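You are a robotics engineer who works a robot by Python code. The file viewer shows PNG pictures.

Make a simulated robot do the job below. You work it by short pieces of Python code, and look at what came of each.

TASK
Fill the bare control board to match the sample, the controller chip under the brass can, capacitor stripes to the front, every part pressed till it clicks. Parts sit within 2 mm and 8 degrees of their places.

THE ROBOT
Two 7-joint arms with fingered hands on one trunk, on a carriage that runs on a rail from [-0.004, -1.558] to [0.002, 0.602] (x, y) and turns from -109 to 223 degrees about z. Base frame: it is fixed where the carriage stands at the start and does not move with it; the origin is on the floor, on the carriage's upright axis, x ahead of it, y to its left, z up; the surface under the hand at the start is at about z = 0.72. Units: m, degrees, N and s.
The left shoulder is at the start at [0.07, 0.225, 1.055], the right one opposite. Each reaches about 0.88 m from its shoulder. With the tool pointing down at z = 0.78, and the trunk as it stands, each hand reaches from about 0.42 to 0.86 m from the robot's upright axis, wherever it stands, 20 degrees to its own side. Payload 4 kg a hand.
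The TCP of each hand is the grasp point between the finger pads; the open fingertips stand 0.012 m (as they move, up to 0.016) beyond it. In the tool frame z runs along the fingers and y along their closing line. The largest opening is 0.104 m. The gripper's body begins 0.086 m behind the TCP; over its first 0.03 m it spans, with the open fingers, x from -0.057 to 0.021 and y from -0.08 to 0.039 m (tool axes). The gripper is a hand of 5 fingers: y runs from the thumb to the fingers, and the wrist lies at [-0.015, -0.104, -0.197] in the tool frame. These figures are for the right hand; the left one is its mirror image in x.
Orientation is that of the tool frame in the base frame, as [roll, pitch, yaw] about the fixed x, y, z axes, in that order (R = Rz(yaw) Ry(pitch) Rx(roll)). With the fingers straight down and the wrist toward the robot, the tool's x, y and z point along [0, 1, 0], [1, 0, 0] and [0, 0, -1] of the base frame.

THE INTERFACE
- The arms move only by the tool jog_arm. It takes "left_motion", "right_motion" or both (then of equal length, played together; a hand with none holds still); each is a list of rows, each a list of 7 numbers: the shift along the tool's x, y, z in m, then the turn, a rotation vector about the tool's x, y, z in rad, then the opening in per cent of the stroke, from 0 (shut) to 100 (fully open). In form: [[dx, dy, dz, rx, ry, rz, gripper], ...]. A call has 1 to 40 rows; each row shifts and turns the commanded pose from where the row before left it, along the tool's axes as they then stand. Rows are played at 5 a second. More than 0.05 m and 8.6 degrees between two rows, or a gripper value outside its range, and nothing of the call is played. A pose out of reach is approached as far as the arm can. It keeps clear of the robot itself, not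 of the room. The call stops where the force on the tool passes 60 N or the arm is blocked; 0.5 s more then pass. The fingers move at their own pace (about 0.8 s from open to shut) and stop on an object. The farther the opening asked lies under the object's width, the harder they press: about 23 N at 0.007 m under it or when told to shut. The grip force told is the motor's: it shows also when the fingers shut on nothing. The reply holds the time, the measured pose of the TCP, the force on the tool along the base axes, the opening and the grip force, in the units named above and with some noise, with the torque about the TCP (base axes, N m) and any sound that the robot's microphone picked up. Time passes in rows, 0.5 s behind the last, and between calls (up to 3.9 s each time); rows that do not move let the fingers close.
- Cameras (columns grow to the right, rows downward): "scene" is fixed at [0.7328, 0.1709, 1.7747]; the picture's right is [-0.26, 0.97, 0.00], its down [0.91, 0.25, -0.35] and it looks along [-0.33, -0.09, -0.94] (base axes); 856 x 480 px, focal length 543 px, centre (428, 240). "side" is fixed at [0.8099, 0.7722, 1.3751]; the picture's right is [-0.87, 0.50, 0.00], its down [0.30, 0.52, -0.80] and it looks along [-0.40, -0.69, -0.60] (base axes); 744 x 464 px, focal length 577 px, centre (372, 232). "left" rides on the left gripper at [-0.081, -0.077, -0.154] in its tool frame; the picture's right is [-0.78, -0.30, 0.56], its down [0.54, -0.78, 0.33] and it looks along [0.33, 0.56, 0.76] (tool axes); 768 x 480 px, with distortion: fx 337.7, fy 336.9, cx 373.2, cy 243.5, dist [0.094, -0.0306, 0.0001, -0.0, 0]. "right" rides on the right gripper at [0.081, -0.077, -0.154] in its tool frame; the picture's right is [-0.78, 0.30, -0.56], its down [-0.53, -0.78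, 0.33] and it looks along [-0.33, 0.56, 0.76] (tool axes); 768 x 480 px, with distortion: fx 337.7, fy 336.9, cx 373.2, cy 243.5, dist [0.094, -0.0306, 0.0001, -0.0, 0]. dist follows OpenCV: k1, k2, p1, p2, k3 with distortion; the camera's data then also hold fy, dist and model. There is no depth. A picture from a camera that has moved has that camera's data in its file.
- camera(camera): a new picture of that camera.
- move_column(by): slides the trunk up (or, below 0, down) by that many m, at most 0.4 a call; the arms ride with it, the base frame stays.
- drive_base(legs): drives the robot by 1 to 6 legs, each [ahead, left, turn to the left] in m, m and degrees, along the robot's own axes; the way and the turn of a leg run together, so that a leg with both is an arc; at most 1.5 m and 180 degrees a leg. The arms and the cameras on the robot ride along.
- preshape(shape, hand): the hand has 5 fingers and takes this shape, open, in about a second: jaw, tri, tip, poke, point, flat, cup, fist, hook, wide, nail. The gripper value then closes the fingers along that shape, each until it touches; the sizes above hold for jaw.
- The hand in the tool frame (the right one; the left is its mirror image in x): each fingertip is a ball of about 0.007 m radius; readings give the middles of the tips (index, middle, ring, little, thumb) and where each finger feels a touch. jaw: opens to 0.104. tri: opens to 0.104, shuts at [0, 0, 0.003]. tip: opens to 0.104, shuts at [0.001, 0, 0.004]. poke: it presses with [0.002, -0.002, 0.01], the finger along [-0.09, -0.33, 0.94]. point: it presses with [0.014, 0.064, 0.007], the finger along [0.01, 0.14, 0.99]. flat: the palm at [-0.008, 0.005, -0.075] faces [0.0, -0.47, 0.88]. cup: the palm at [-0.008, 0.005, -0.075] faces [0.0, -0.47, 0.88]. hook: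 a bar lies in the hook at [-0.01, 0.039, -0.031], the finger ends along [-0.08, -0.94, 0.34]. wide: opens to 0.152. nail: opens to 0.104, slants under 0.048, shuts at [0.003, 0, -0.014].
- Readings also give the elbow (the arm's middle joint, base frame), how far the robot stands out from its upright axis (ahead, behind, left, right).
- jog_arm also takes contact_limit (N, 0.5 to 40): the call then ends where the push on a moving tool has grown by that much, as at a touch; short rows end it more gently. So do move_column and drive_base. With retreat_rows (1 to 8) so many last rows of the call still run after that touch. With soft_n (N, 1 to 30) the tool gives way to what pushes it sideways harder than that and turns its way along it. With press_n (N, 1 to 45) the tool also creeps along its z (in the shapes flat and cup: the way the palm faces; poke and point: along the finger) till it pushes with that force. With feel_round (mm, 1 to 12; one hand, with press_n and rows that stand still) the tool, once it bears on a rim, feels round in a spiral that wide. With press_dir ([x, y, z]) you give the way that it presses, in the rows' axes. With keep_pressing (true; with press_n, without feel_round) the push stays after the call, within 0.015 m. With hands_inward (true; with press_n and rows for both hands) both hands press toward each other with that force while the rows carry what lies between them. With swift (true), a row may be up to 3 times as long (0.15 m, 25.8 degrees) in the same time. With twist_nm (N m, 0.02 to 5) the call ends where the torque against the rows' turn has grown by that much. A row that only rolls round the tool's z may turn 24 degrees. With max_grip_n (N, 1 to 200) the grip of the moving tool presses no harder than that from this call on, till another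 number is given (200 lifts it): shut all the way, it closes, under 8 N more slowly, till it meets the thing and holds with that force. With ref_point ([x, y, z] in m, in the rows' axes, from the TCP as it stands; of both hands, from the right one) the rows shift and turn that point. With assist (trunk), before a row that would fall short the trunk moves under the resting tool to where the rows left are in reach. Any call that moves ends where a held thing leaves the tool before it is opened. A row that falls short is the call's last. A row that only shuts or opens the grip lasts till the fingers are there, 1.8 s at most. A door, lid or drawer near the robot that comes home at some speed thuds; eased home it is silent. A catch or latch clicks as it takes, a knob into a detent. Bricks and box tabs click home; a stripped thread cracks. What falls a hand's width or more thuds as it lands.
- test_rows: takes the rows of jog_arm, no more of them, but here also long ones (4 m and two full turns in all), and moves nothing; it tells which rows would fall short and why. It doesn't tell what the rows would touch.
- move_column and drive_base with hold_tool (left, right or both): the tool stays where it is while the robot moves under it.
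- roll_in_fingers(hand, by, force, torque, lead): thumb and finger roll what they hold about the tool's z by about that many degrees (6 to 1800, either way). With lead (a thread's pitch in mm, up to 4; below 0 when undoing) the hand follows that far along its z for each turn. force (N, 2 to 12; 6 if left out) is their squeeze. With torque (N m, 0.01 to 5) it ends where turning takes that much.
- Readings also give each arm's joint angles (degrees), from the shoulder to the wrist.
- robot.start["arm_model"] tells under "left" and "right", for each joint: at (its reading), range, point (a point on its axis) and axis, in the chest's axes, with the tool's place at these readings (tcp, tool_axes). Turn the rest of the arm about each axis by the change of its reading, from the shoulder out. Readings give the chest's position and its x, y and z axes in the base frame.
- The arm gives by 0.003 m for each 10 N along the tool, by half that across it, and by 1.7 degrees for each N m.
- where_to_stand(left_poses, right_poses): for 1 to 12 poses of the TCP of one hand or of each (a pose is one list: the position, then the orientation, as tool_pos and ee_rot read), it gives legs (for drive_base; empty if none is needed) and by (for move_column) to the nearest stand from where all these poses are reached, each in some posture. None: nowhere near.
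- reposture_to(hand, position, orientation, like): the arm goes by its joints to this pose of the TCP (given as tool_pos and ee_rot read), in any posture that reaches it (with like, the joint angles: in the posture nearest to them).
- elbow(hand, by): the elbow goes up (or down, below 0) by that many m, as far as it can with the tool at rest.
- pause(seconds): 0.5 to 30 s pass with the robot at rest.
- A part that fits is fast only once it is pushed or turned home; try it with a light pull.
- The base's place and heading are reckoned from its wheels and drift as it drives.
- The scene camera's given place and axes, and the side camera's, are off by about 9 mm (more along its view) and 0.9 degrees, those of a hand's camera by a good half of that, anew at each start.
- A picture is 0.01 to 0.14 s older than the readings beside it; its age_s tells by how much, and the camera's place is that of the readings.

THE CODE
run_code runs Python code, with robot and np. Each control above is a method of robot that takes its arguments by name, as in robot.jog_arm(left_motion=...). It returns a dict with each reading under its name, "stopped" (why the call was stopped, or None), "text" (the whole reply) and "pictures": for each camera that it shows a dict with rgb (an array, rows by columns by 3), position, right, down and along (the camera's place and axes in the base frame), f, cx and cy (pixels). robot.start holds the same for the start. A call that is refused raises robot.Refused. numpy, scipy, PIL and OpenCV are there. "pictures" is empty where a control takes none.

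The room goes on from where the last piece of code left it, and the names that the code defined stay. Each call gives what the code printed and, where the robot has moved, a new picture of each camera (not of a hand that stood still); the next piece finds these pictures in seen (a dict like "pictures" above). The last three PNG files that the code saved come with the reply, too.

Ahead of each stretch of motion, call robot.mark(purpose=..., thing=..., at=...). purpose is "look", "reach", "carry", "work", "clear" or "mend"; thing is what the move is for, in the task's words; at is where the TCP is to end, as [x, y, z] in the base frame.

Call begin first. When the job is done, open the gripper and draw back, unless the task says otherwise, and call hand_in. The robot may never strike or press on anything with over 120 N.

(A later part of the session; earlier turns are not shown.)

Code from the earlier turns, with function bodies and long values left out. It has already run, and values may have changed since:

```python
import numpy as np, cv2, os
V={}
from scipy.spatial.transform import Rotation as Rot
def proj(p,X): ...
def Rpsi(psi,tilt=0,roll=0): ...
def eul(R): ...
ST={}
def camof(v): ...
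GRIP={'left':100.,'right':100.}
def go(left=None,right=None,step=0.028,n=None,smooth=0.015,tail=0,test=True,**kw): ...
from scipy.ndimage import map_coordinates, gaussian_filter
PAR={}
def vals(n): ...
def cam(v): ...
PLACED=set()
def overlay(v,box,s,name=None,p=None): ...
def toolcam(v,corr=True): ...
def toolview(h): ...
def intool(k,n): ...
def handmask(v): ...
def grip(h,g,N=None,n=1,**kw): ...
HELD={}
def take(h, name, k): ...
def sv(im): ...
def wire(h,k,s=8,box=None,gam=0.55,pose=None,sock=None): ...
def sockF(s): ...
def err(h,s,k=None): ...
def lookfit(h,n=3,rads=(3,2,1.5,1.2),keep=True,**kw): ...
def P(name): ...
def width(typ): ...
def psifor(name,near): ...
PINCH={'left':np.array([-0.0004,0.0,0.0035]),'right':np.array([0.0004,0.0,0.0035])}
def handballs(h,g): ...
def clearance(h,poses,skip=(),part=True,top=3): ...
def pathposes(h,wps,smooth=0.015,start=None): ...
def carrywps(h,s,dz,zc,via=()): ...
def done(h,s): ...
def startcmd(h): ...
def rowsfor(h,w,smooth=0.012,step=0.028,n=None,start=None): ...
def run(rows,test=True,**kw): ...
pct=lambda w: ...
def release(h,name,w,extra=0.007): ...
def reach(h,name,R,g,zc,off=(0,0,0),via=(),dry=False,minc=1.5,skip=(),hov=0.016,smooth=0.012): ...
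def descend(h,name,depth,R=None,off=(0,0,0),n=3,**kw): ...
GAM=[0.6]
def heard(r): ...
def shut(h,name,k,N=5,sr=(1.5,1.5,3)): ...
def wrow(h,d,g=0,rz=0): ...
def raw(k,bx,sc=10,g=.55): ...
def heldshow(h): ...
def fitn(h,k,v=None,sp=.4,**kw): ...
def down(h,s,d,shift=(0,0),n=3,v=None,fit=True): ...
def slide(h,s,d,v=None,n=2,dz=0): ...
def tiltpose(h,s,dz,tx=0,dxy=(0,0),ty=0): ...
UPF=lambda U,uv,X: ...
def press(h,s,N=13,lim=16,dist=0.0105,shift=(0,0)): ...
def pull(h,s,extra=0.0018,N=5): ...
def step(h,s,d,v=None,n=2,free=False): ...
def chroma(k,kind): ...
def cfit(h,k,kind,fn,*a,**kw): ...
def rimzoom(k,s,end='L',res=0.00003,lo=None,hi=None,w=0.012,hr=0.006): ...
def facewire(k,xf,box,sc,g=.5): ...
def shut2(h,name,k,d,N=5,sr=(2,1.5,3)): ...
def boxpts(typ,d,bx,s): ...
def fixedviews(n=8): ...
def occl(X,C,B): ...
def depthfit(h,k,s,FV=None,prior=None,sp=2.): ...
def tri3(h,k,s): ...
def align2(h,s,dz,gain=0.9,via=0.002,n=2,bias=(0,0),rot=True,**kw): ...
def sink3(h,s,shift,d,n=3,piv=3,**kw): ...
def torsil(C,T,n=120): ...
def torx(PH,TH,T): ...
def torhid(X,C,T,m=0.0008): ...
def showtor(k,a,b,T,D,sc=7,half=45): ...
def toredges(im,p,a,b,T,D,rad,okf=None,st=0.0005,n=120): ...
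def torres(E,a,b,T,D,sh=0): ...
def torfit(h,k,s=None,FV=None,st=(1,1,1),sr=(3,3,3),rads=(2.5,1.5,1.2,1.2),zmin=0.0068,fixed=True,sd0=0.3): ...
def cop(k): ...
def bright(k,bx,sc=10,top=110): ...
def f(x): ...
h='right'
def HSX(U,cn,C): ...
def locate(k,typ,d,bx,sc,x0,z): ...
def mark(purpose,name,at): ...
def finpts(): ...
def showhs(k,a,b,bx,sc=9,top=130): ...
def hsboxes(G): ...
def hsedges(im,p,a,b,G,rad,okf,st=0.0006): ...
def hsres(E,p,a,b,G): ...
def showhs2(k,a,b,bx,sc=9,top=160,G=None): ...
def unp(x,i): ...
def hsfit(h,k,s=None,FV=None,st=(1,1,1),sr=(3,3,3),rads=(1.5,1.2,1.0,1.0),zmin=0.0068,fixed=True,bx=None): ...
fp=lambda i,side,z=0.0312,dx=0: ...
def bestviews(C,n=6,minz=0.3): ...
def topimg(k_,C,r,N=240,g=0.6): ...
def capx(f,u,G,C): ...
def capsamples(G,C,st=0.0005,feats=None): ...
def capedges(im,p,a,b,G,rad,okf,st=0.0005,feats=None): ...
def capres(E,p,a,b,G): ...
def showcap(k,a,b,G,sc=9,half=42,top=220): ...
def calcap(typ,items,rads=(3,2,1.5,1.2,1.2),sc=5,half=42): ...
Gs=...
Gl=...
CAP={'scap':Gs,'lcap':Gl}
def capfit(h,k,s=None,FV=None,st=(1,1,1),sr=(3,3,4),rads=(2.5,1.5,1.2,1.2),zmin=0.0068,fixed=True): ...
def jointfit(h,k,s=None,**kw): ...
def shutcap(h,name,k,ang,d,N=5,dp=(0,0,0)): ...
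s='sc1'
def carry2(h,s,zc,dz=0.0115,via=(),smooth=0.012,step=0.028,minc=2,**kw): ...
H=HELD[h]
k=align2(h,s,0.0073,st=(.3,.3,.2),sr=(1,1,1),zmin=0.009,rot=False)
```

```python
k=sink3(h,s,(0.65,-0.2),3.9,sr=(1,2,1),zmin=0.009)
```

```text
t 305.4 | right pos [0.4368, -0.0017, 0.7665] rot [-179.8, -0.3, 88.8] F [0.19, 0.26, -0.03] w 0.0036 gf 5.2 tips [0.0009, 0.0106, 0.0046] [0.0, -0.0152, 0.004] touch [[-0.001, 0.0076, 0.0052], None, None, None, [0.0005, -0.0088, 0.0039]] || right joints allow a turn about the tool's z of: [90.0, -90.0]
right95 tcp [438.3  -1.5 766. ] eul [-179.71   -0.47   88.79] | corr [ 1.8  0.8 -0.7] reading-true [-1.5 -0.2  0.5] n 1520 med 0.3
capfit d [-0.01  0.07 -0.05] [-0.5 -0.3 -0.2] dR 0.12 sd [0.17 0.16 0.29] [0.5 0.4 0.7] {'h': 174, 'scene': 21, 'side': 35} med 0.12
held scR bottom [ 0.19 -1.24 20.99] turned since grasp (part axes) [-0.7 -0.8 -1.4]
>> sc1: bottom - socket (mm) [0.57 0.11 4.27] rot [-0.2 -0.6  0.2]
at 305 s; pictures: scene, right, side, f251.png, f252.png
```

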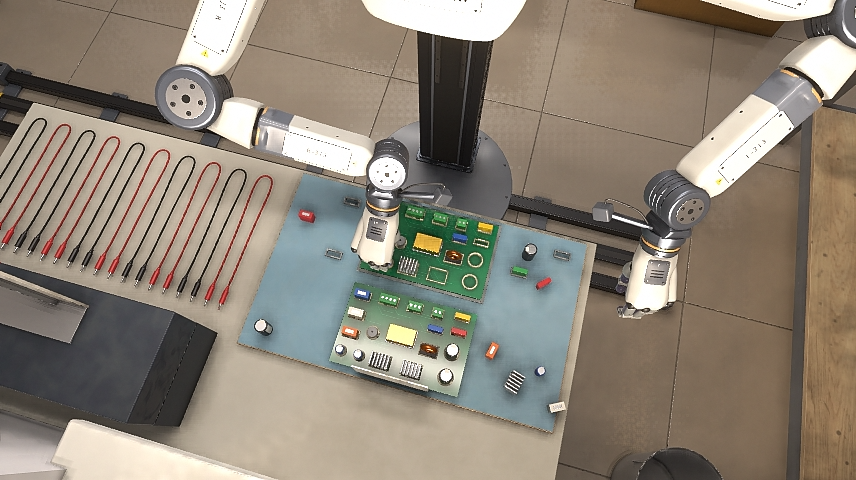

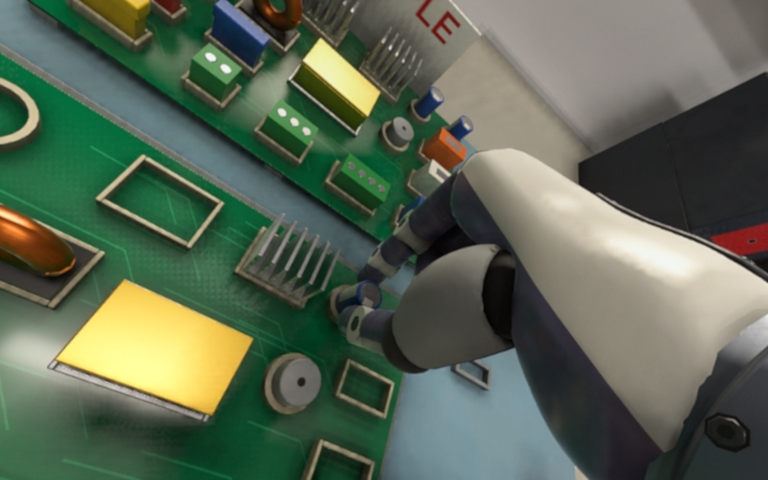

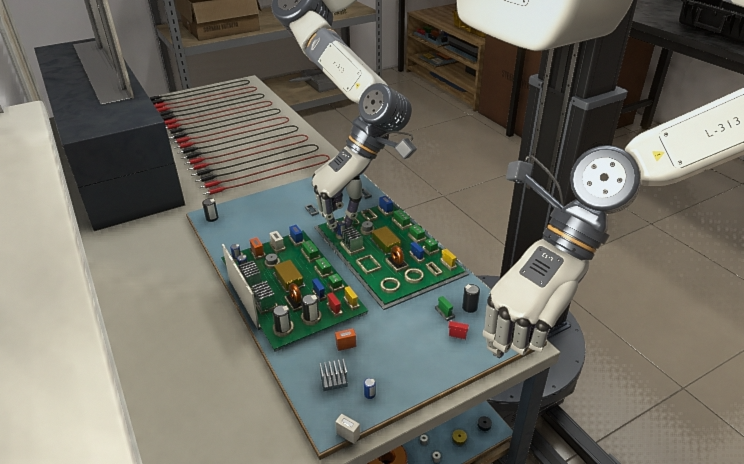

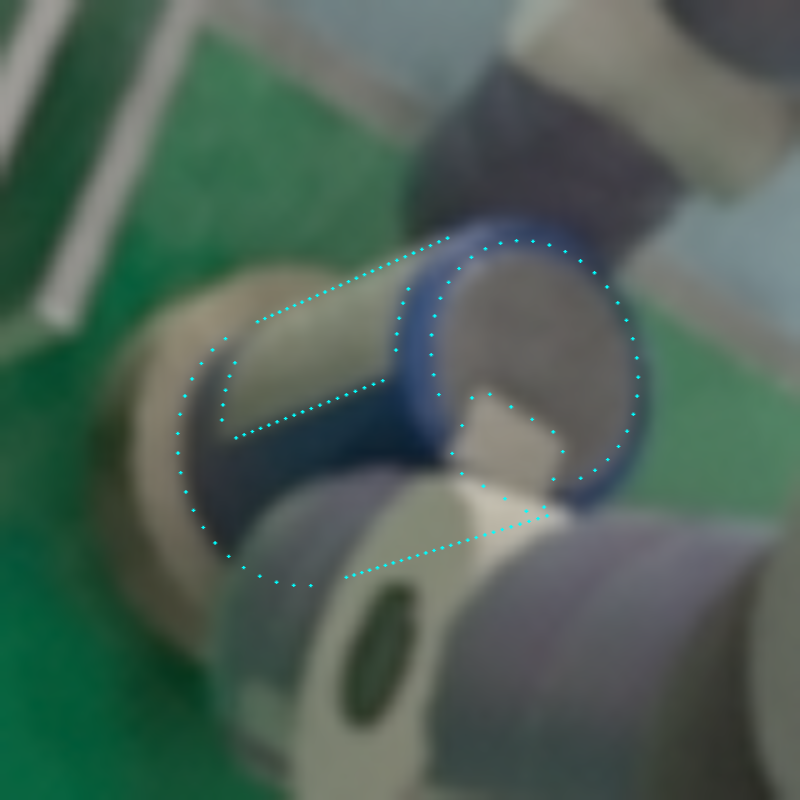

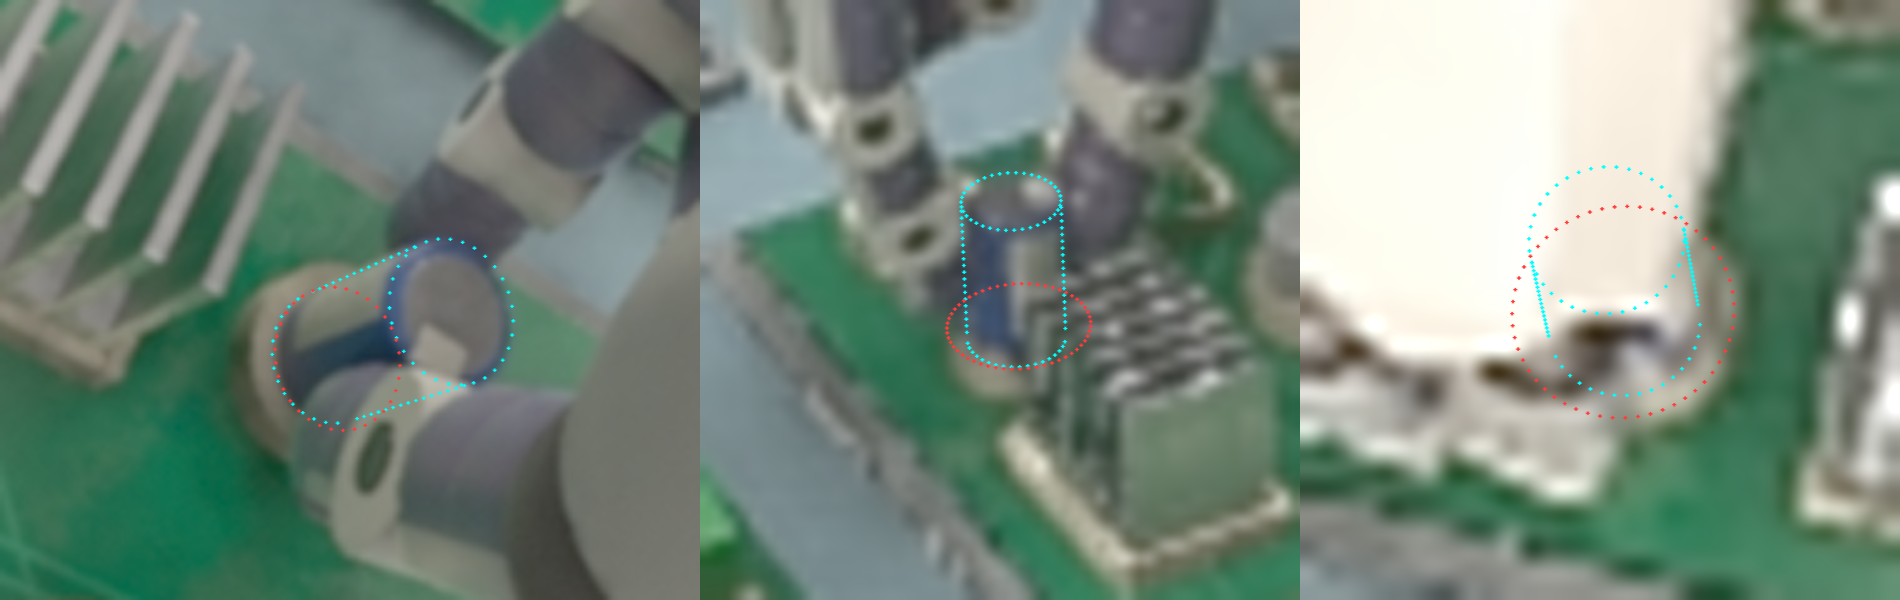

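```python
r=press(h,s,N=10,dist=0.0095,lim=14,shift=(-0.3,0)); ok=heard(r)
if ok: pull(h,s,extra=0.0015)
k=lookfit(h,keep=False); t,R=toolcam(k); F=sockF(s); H['p']=R.T@(F[:3]-t); H['R']=R.T@Rot.from_euler('z',0).as_matrix(); jointfit(h,k,s,st=(.4,.4,.7),sr=(1,1,6),zmin=0.009); print(ok)
```

```text
t 307.3 | right pos [0.4376, -0.0013, 0.7625] rot [180.0, -0.5, 88.7] F [-1.8, -2.9, 10.5] w 0.0041 gf 10.2 tips [0.002, 0.0092, 0.0054] [0.0003, -0.0154, 0.0034] touch [[0.0012, 0.0057, 0.0051], None, None, None, [-0.0003, -0.0088, 0.004]] || right joints allow a turn about the tool's z of: [90.0, -90.0] || heard: snap
t 308.4 | right pos [0.4379, -0.0033, 0.7628] rot [-179.8, -0.4, 88.7] F [0.05, -0.17, -1.64] w 0.005 gf 5.3 tips [0.0009, 0.0113, 0.0043] [0.0008, -0.0141, 0.0035] touch [[0.0014, 0.0061, 0.0054], None, None, None, [0.0002, -0.0108, 0.0036]] || right joints allow a turn about the tool's z of: [90.0, -90.0]
right96 tcp [438.5  -1.7 762.6] eul [-179.7    -0.47   88.86] | corr [ 0.5 -0.8  1.8] reading-true [-0.6 -1.6  0.2] n 1522 med 0.21
capfit d [ 0.39 -0.07 -0.97] [ 0.1  0.5 -1.5] dR 0.2 sd [0.18 0.18 0.3 ] [0.7 0.6 0.8] {'h': 151, 'scene': 20, 'side': 33} med 0.15
held scR bottom [ 0.74 -2.04 20.93] turned since grasp (part axes) [ 0.1 -0.1 -0.1]
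>> sc1: bottom - socket (mm) [-0.1   0.49  0.98] rot [0.5 0.1 1.6]
['heard: snap']
at 308 s; pictures: scene, right, side, f253.png
```

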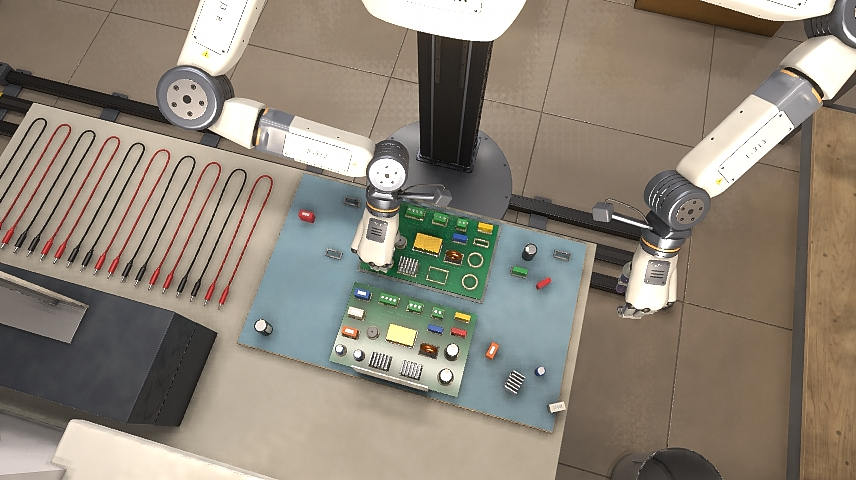

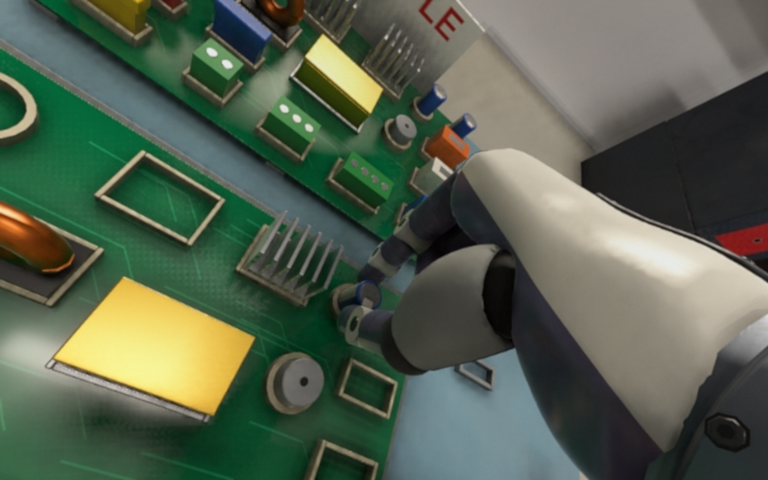

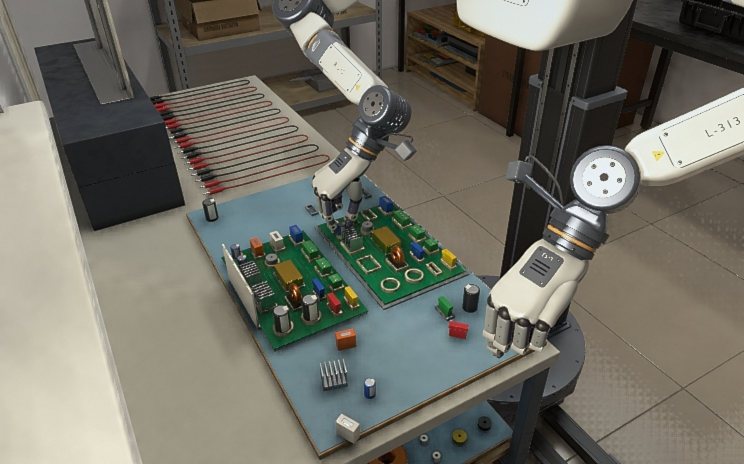

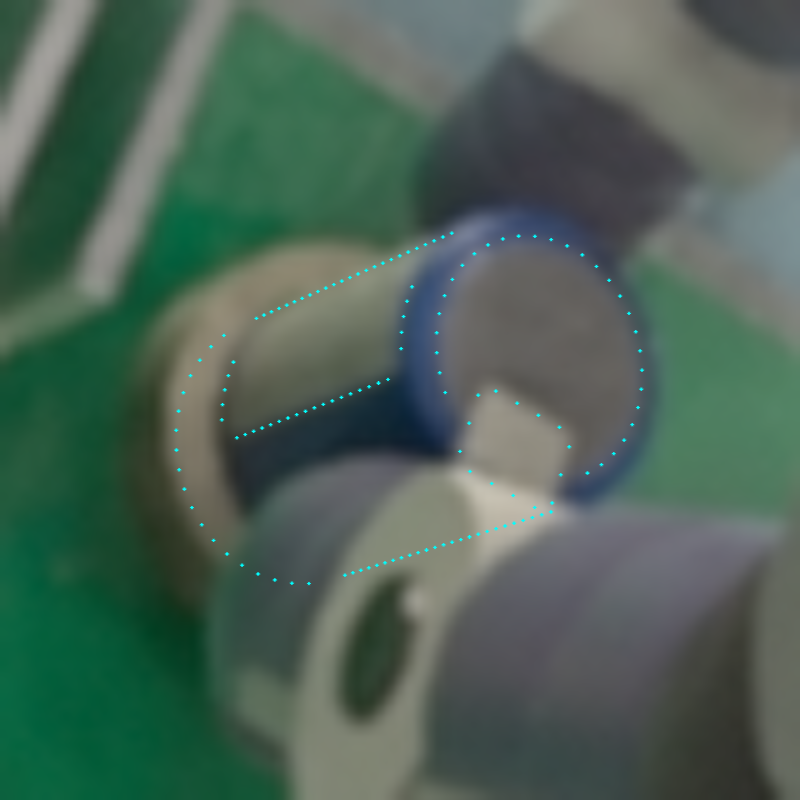

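```python
done(h,'sc1'); release('right','scR',0.016,0.007)
k=reach(h,'lcapR',Rpsi(0),pct(0.036),0.80,skip=['B_sc1'])
```

```text
t 310.2 | right pos [0.4372, -0.0017, 0.7642] rot [-179.8, -0.4, 88.7] F [-0.17, 0.12, -0.44] w 0.023 gf 0.1 tips [0.0005, 0.0178, 0.0041] [-0.0001, -0.0194, 0.0028] touch None || right joints allow a turn about the tool's z of: [90.0, -90.0]
clearance right [(10.5, 'P_lcapR', (50, 0)), (15.2, 'B_buz', (0, 6)), (16.5, 'B_hs2', (0, 6))]
t 312.8 | right pos [0.6242, -0.1943, 0.7889] rot [-179.9, -0.1, 89.9] F [-0.3, 0.3, 0.8] w 0.0345 gf 0.1 tips [0.0019, 0.024, 0.0043] [-0.0008, -0.0251, 0.0026] touch None || right joints allow a turn about the tool's z of: [120.0, -30.0]
right97 tcp [ 624.3 -192.6  789.2] eul [-1.7998e+02 -1.5000e-01  8.9890e+01] | corr [-1.   0.4  0.3] reading-true [-0.1 -1.7 -0.3] n 178 med 0.45
top in tool (array([ 1.2,  0.6, 15.1]), np.float64(-89.9))
at 313 s; pictures: scene, right, side, f254.png
```

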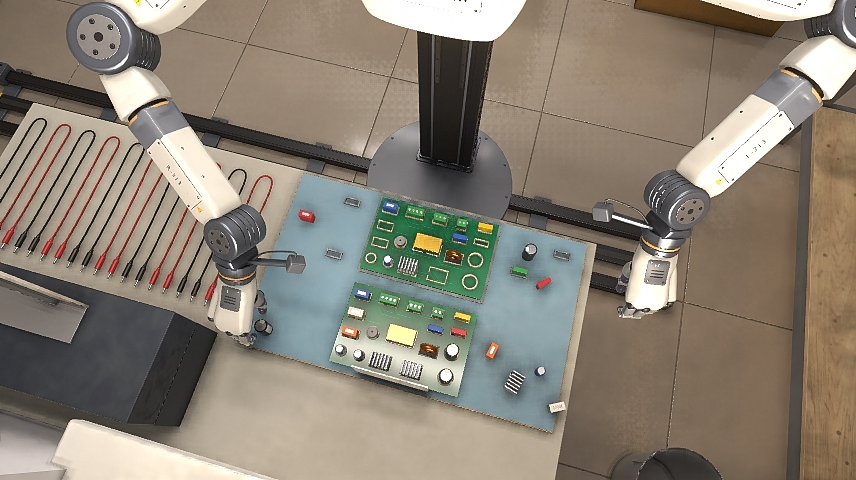

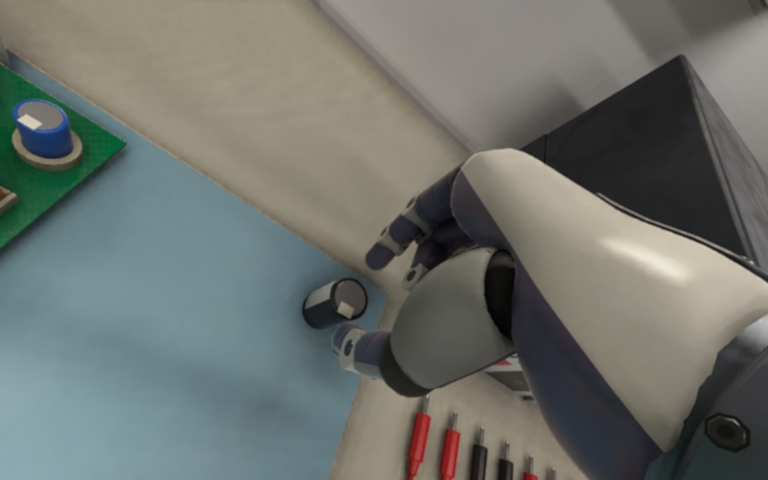

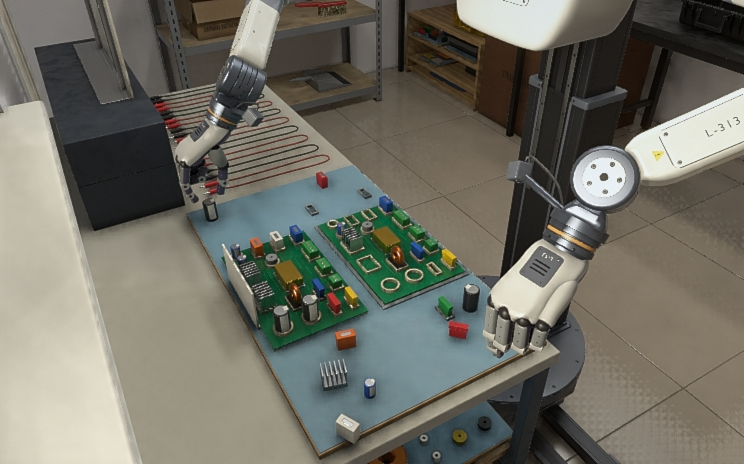

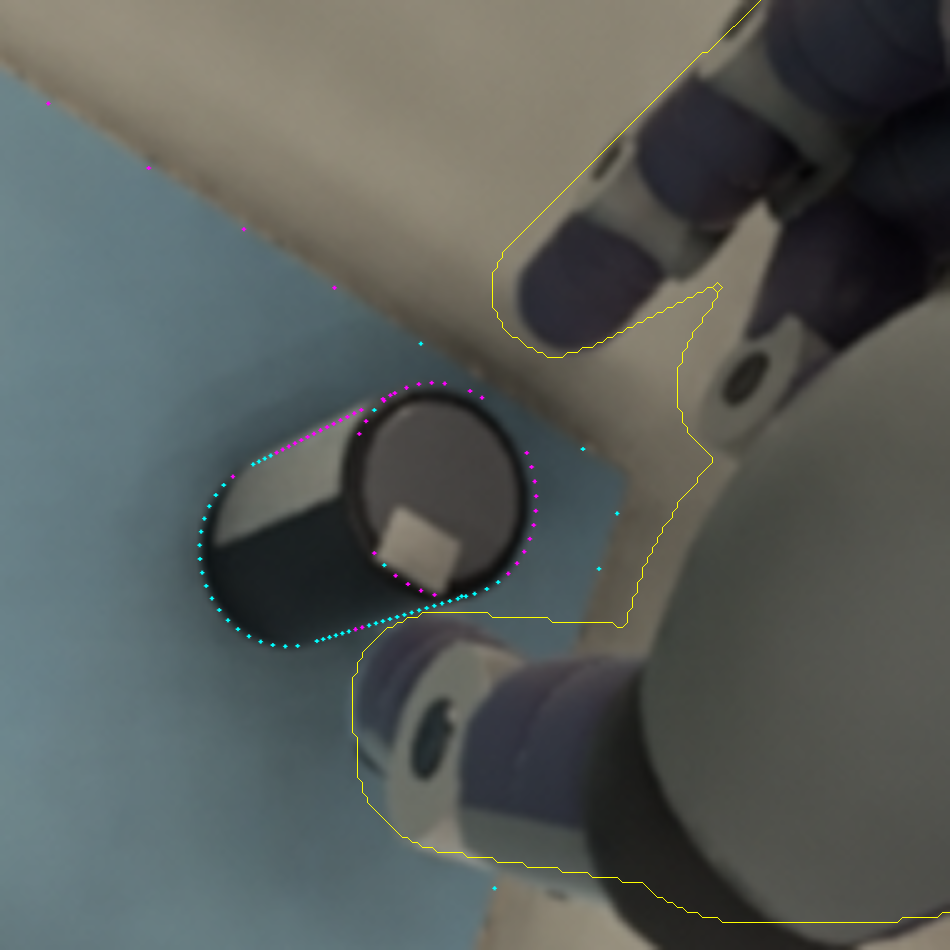

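```python
h='left'
print({k_:round(v*1000,1) for k_,v in PAR.items() if k_.startswith('fuse.') or k_.startswith('relay.')}); print({s_:np.round(sockF(s_)[:2]*1000,1) for s_ in ['yellow','red','bluef','bluer','white','orange','sc2','hs1','lcapA','lcapB']})
def placecl(h,s,typ,depth,psi=0,tilt=0,roll=0,g=None,extra=0.003,w=None,add=()):
    R=Rpsi(psi,tilt,roll); F=sockF(s); p=F[:3]+[0,0,PAR[typ+'.H']-depth]-R@PINCH[h]; w=w or width(typ); old=set(PLACED); PLACED.update(add)
    print(s,'depth',depth,'psi',psi,'tilt',tilt,'roll',roll,end=' '); clearance(h,[(p,R,w-0.005)],part=False,skip=['B_'+s],top=2); print('    open:',end=' '); clearance(h,[(p,R,w+extra)],part=False,skip=['B_'+s],top=2); PLACED.clear(); PLACED.update(old)
for d in (0.0055,0.007):
    for tl in (0,10,-10): placecl(h,'red','fuse',d,0,tl)
placecl(h,'white','relay',0.008); placecl(h,'orange','relay',0.008,add=['white']); placecl(h,'sc2','scap',0.008,add=['orange'])
print(np.round(Rpsi(0,10,0),2))
```

```text
{'relay.L': np.float64(28.0), 'relay.H': np.float64(25.8), 'relay.gl': np.float64(0.8), 'relay.W': np.float64(14.0), 'relay.gw': np.float64(0.8), 'fuse.L': np.float64(25.8), 'fuse.H': np.float64(24.7), 'fuse.gl': np.float64(0.9), 'fuse.W': np.float64(7.7), 'fuse.gw': np.float64(1.1), 'fuse.L2': np.float64(28.4), 'fuse.W2': np.float64(9.2), 'fuse.H1': np.float64(15.6)}
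{'yellow': array([316.9, 168.7]), 'red': array([346.9, 168.6]), 'bluef': array([352.8, 124.7]), 'bluer': array([324.5, -29.1]), 'white': array([362.5, -29.2]), 'orange': array([400.4, -29.3]), 'sc2': array([436.4, -37.3]), 'hs1': array([436.6, 100.5]), 'lcapA': array([385.8, 165.6]), 'lcapB': array([432.8, 165.5])}
red depth 0.0055 psi 0 tilt 0 roll 0 clearance left [(4.3, 'B_yellow.top', (0, 7)), (8.4, 'B_yellow', (0, 6))]
    open: clearance left [(1.0, 'B_yellow.top', (0, 7)), (4.5, 'B_yellow', (0, 6))]
red depth 0.0055 psi 0 tilt 10 roll 0 clearance left [(7.0, 'B_yellow.top', (0, 7)), (9.1, 'B_yellow', (0, 6))]
    open: clearance left [(3.6, 'B_yellow.top', (0, 6)), (5.6, 'B_yellow', (0, 6))]
red depth 0.0055 psi 0 tilt -10 roll 0 clearance left [(0.7, 'B_yellow.top', (0, 8)), (7.1, 'B_yellow', (0, 7))]
    open: clearance left [(-1.6, 'B_yellow.top', (0, 7)), (4.2, 'B_yellow', (0, 6))]
red depth 0.007 psi 0 tilt 0 roll 0 clearance left [(3.8, 'B_yellow.top', (0, 7)), (8.2, 'B_yellow', (0, 6))]
    open: clearance left [(0.4, 'B_yellow.top', (0, 7)), (4.2, 'B_yellow', (0, 6))]
red depth 0.007 psi 0 tilt 10 roll 0 clearance left [(6.4, 'B_yellow.top', (0, 7)), (8.7, 'B_yellow', (0, 6))]
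    open: clearance left [(3.5, 'B_yellow.top', (0, 7)), (5.1, 'B_yellow', (0, 6))]
red depth 0.007 psi 0 tilt -10 roll 0 clearance left [(-0.7, 'B_yellow.top', (0, 8)), (6.1, 'B_yellow', (0, 7))]
    open: clearance left [(-1.9, 'B_yellow.top', (0, 8)), (3.2, 'B_yellow', (0, 7))]
white depth 0.008 psi 0 tilt 0 roll 0 clearance left [(5.1, 'B_bluer', (0, 8)), (16.5, 'mat', (0, 6))]
    open: clearance left [(3.2, 'B_bluer', (0, 8)), (16.5, 'mat', (0, 6))]
orange depth 0.008 psi 0 tilt 0 roll 0 clearance left [(5.7, 'B_white', (0, 8)), (16.5, 'mat', (0, 6))]
    open: clearance left [(3.6, 'B_white', (0, 7)), (16.5, 'mat', (0, 6))]
sc2 depth 0.008 psi 0 tilt 0 roll 0 clearance left [(4.2, 'B_orange', (0, 8)), (16.5, 'mat', (0, 6))]
    open: clearance left [(1.1, 'B_orange', (0, 7)), (16.5, 'mat', (0, 6))]
[[ 0.    0.98 -0.17]
 [ 1.    0.    0.  ]
 [ 0.   -0.17 -0.98]]
at 313 s; pictures: none, as the robot has not moved
```

```python
R=Rpsi(psifor('red',40),4); print(psifor('red',40))
st=startcmd(h); xy,zb,zt,a,typ=P('red'); hv=np.r_[xy,zt+0.016]-R@PINCH[h]*[1,1,0]
w=[(np.r_[hv[:2]*0.9+st[0][:2]*0.1,0.80],R,pct(0.02)),(hv,R,pct(0.02))]
c=clearance(h,pathposes(h,w,0.015,st)); rows=rowsfor(h,w,0.015,start=st); print(len(rows))
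if c>3:
    mark('reach','red',hv); run({h:rows+[[0]*6+[pct(0.02)]]},max_grip_n=5)
    k=lookfit(h); print(intool(k,'P_red.top')); sv(overlay(k,(300,210,490,400),5))
```

```text
43.22345254643122
clearance left [(9.3, 'P_red.top', (50, 0)), (16.8, 'P_red', (50, 0)), (19.8, 'P_greenf.top', (50, 6))]
8
t 315.0 | left pos [0.3962, 0.3063, 0.7721] rot [-176.1, -0.2, 133.1] F [-0.1, -0.5, 0.5] w 0.0179 gf 0.1 tips [0.0001, 0.0174, 0.0041] [0.0007, -0.0186, 0.0045] touch None || left joints allow a turn about the tool's z of: [70.0, -40.0]
left41 tcp [396.8 305.8 772.4] eul [-1.7602e+02 -1.2000e-01  1.3317e+02] | corr [ 0.4 -0.4  0.2] reading-true [-0.6  0.5 -0.3] n 665 med 0.46
(array([-0.7,  1.5, 14.2]), np.float64(-179.8))
at 315 s; pictures: scene, left, side, f255.png
```

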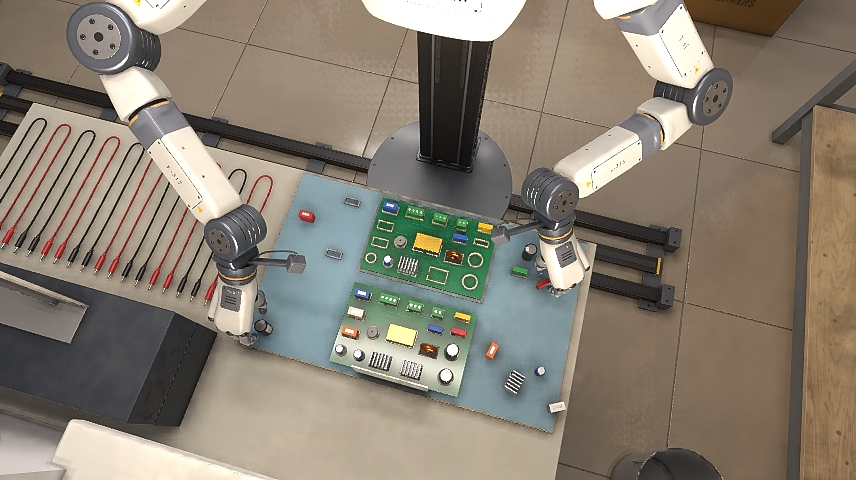

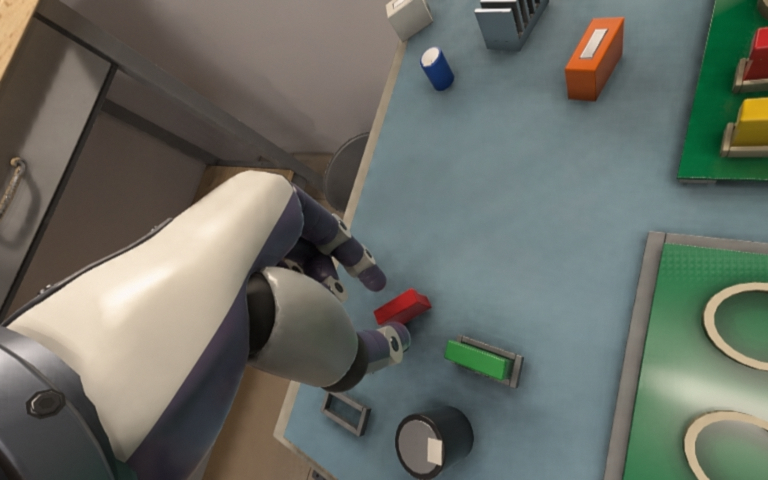

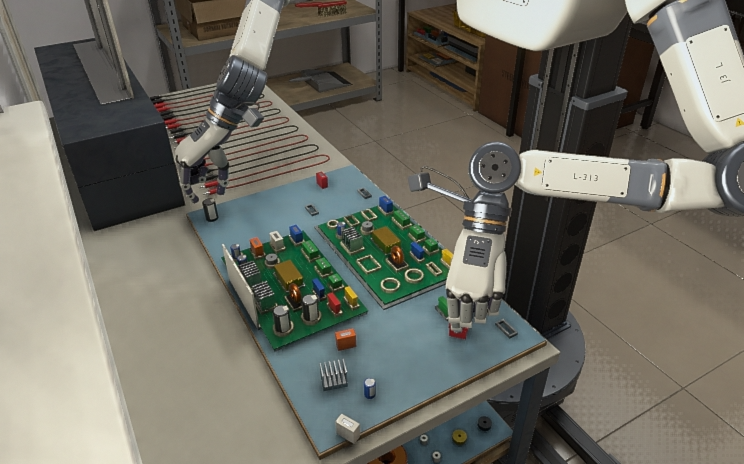

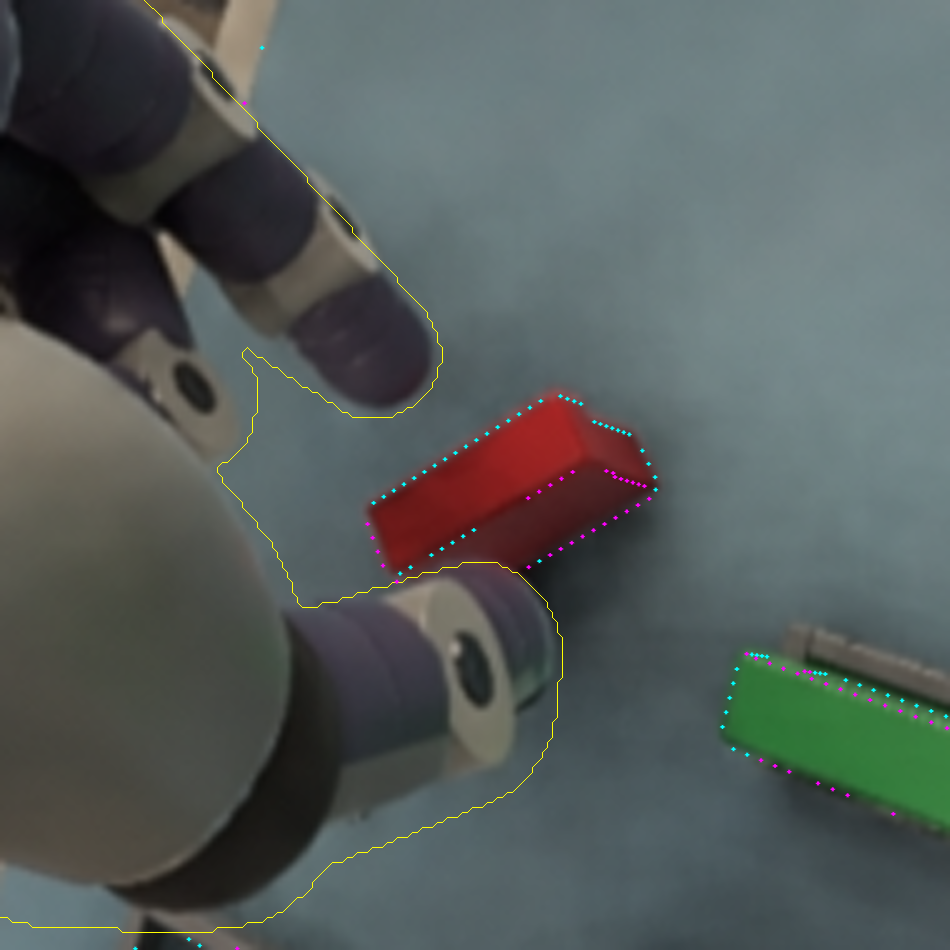

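```python
descend(h,'red',0.006,R=Rpsi(psifor('red',40)+0.5,4),off=(0.0003,0.0003,0),contact_limit=2)
k=lookfit(h); print(intool(k,'P_red.top')); sv(overlay(k,(340,255,450,355),8))
```

```text
clearance left [(9.2, 'mat', (50, 0)), (15.2, 'P_greenf.top', (50, 7)), (17.8, 'P_greenf', (50, 6))]
t 316.2 | left pos [0.3985, 0.307, 0.7544] rot [-176.1, -0.2, 133.6] F [-0.3, -0.6, 0.2] w 0.0179 gf 0.1 tips [0.0001, 0.0174, 0.0041] [0.0007, -0.0186, 0.0045] touch None || left joints allow a turn about the tool's z of: [70.0, -70.0]
left42 tcp [398.2 307.2 755.5] eul [-1.7597e+02 -1.3000e-01  1.3364e+02] | corr [ 0.1 -0.3  0.4] reading-true [ 0.3 -0.2 -1.1] n 571 med 0.4
(array([-0.7, -1.7, -2.5]), np.float64(-180.1))
at 316 s; pictures: scene, left, side, f256.png
```

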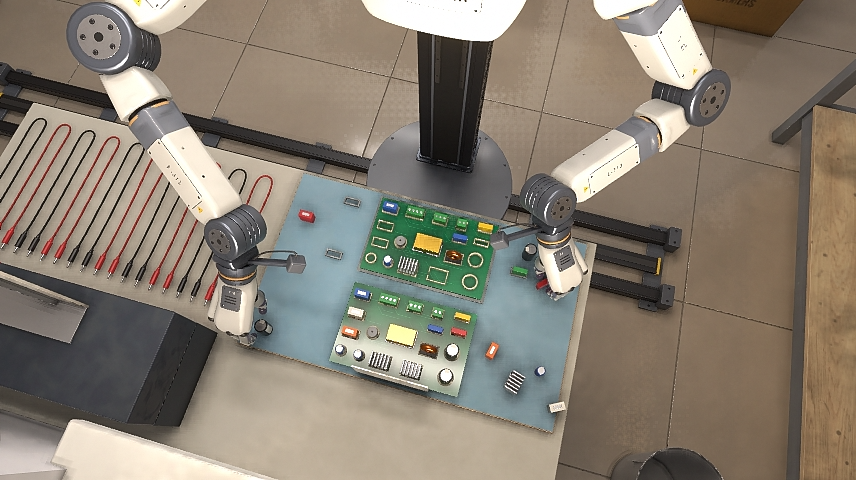

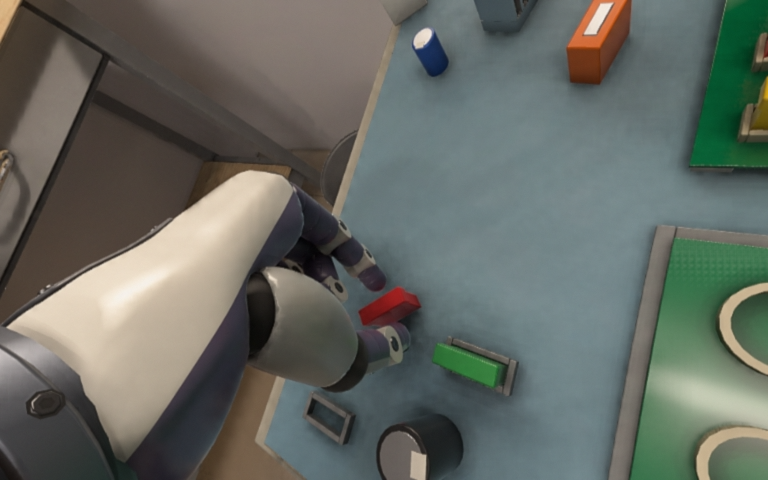

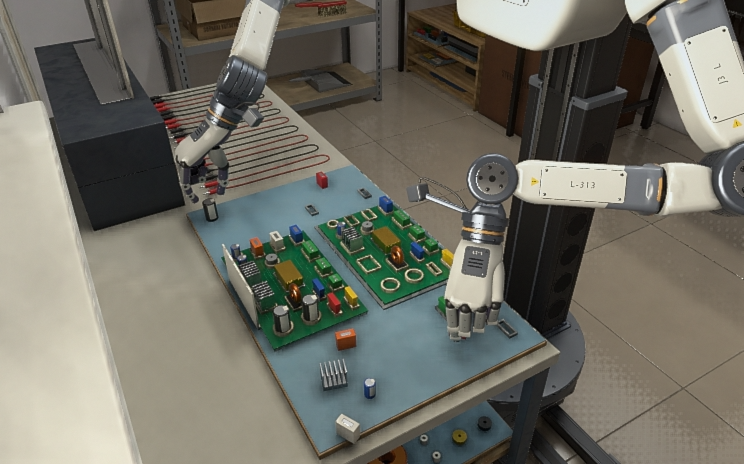

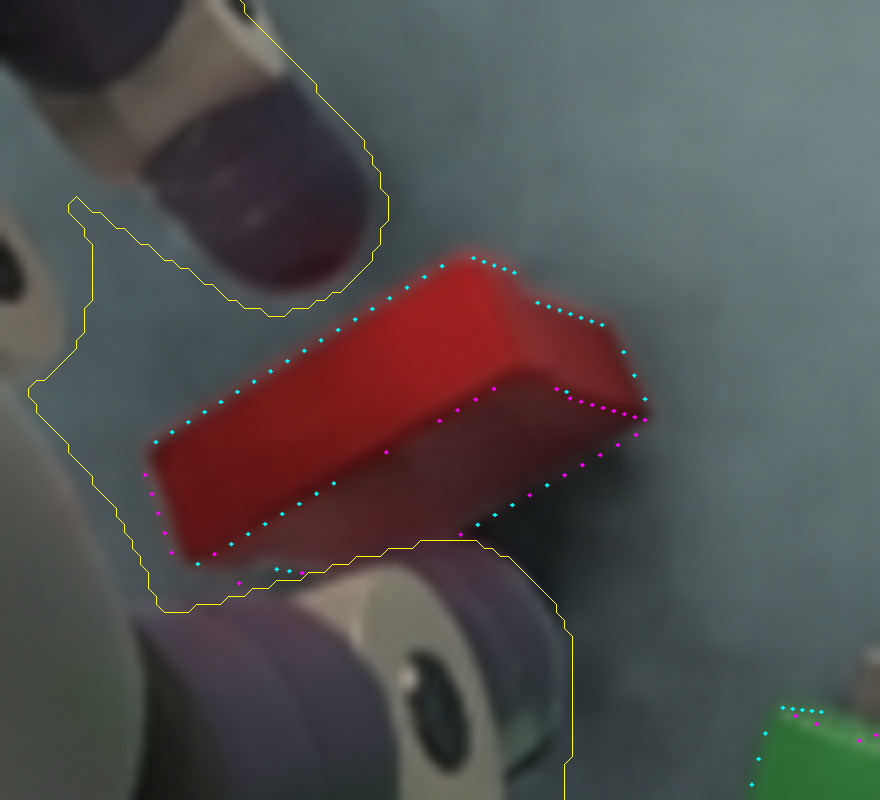

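```python
k=shut(h,'red',k); s='red'; sv(wire(h,k,8))
```

```text
held red bottom [-0.72  0.08 22.16] turned since grasp (part axes) [0. 0. 0.]
t 317.5 | left pos [0.3985, 0.3072, 0.7548] rot [-176.1, -0.2, 133.6] F [-0.05, -0.11, 0.22] w 0.0 gf 5.3 tips [-0.0008, 0.0086, 0.0052] [0.0006, -0.01, 0.0038] touch [[-0.0003, 0.005, 0.0051], None, None, None, [0.0004, -0.0053, 0.0038]] || left joints allow a turn about the tool's z of: [70.0, -70.0]
left43 tcp [398.2 307.3 755.8] eul [-1.7601e+02 -1.5000e-01  1.3364e+02] | corr [ 0.1 -0.4  0.4] reading-true [ 0.3 -0.1 -1. ] n 496 med 0.39
heldfit d [-0.03  0.58 -0.01] [ 3.   1.1 -0.6] sd [0.18 0.22 0.2 ] [0.7 0.7 0.8] n 66 med 0.29
held red bottom [-0.39 -0.31 22.13] turned since grasp (part axes) [ 3.  -1.2  0.5]
at 318 s; pictures: scene, left, side, f257.png, f258.png
```

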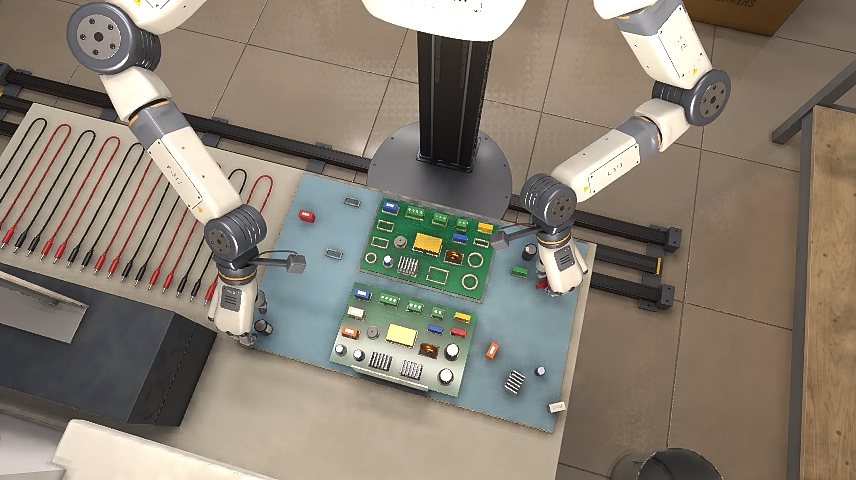

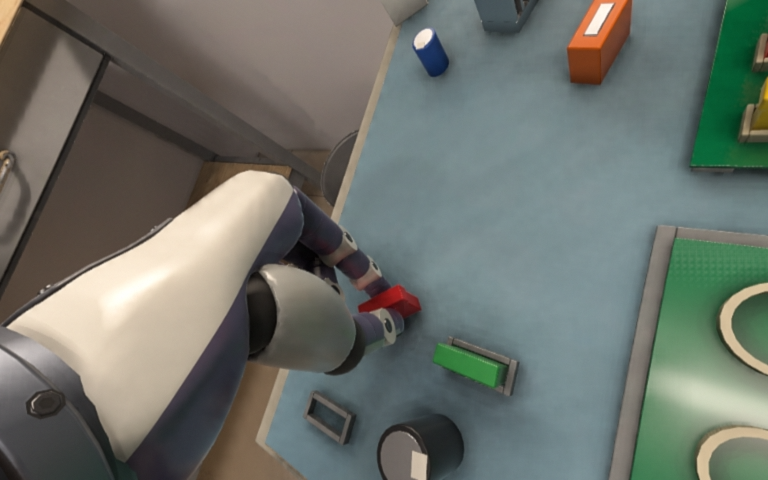

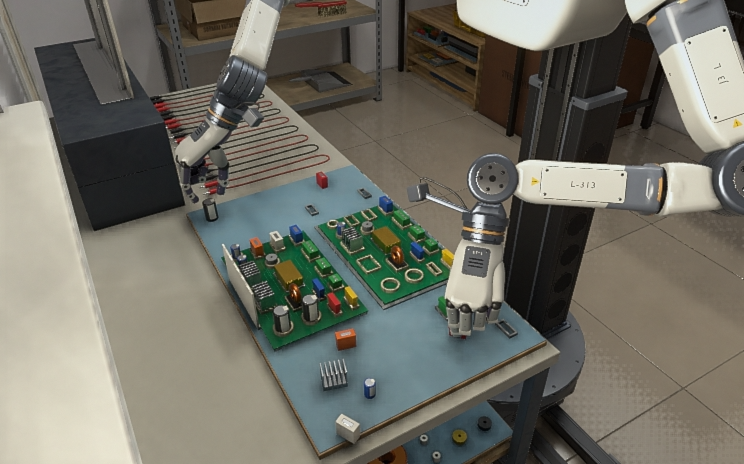

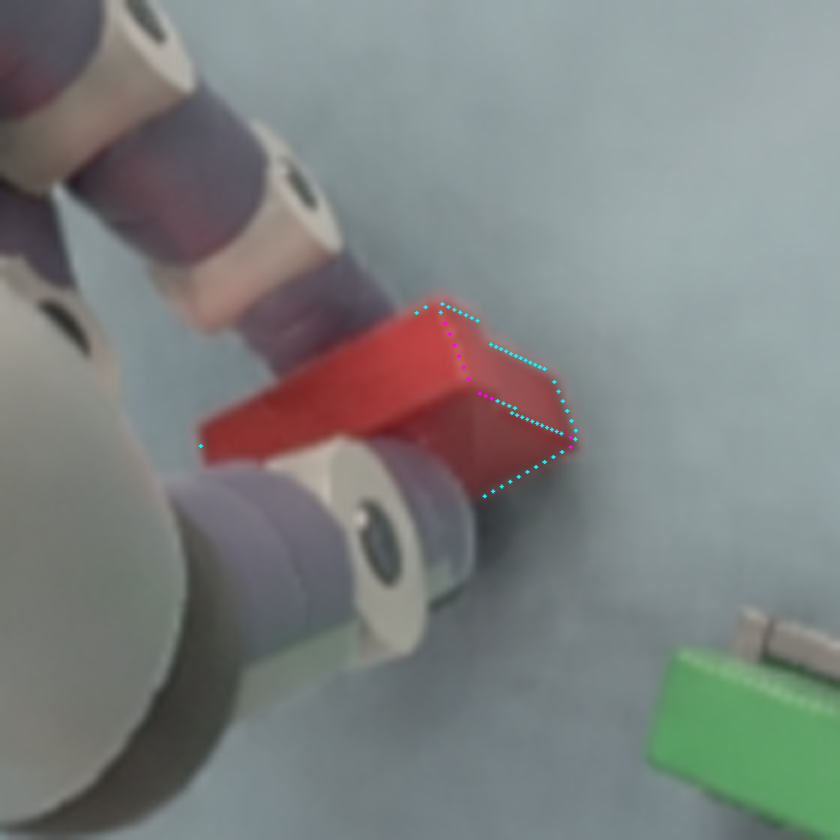

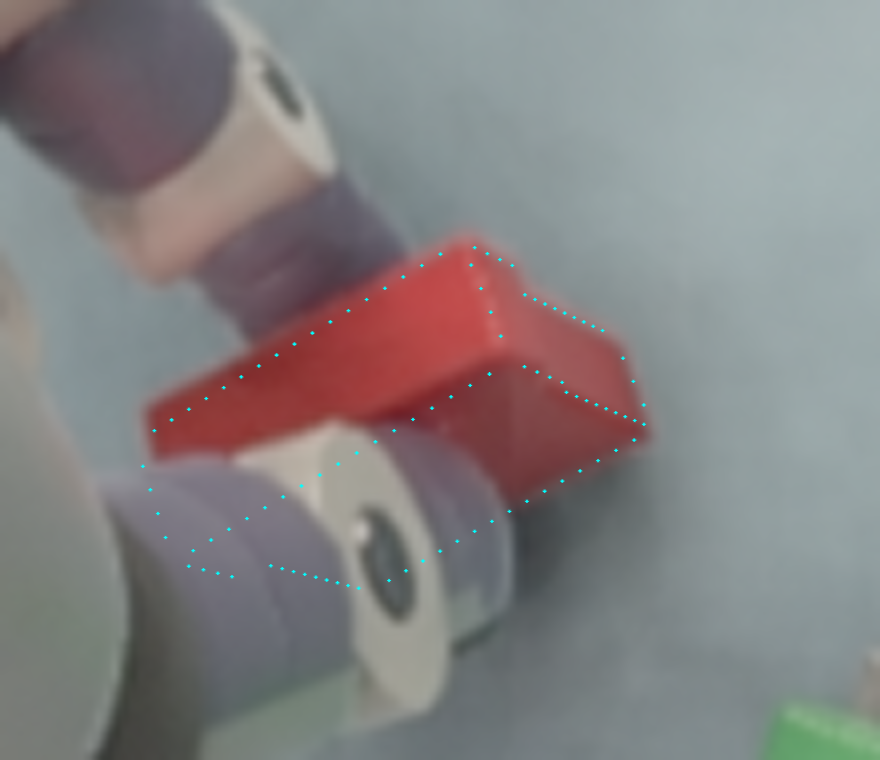

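```python
def thumbmask(k):
    h_=camof(k); st_=V[k]['st']; tips=np.array(st_[h_+'_fingertips']); g=-tips[4][1]-0.008; B=handballs(h_,2*g)[6:12].copy(); p=toolview(h_); M=np.zeros((480,768),np.uint8)
    P_=[]
    for i in range(len(B)-1):
        for u in np.linspace(0,1,6): P_.append(B[i]*(1-u)+B[i+1]*u)
    for b in P_:
        c=proj(p,b[None,:3])[0]; d=np.linalg.norm(b[:3]-p['position']); cv2.circle(M,tuple(np.round(c).astype(int)),int(round(345*(b[3]+0.0012)/d)),1,-1)
    return M
o=raw(k,(330,250,460,370),7); M=cv2.resize(thumbmask(k)[250:370,330:460],None,fx=7,fy=7,interpolation=cv2.INTER_NEAREST); cs,_=cv2.findContours(M,cv2.RETR_LIST,cv2.CHAIN_APPROX_NONE); cv2.drawContours(o,cs,-1,(255,255,0),1); sv(o)
```

```text
at 318 s; pictures: f259.png
```

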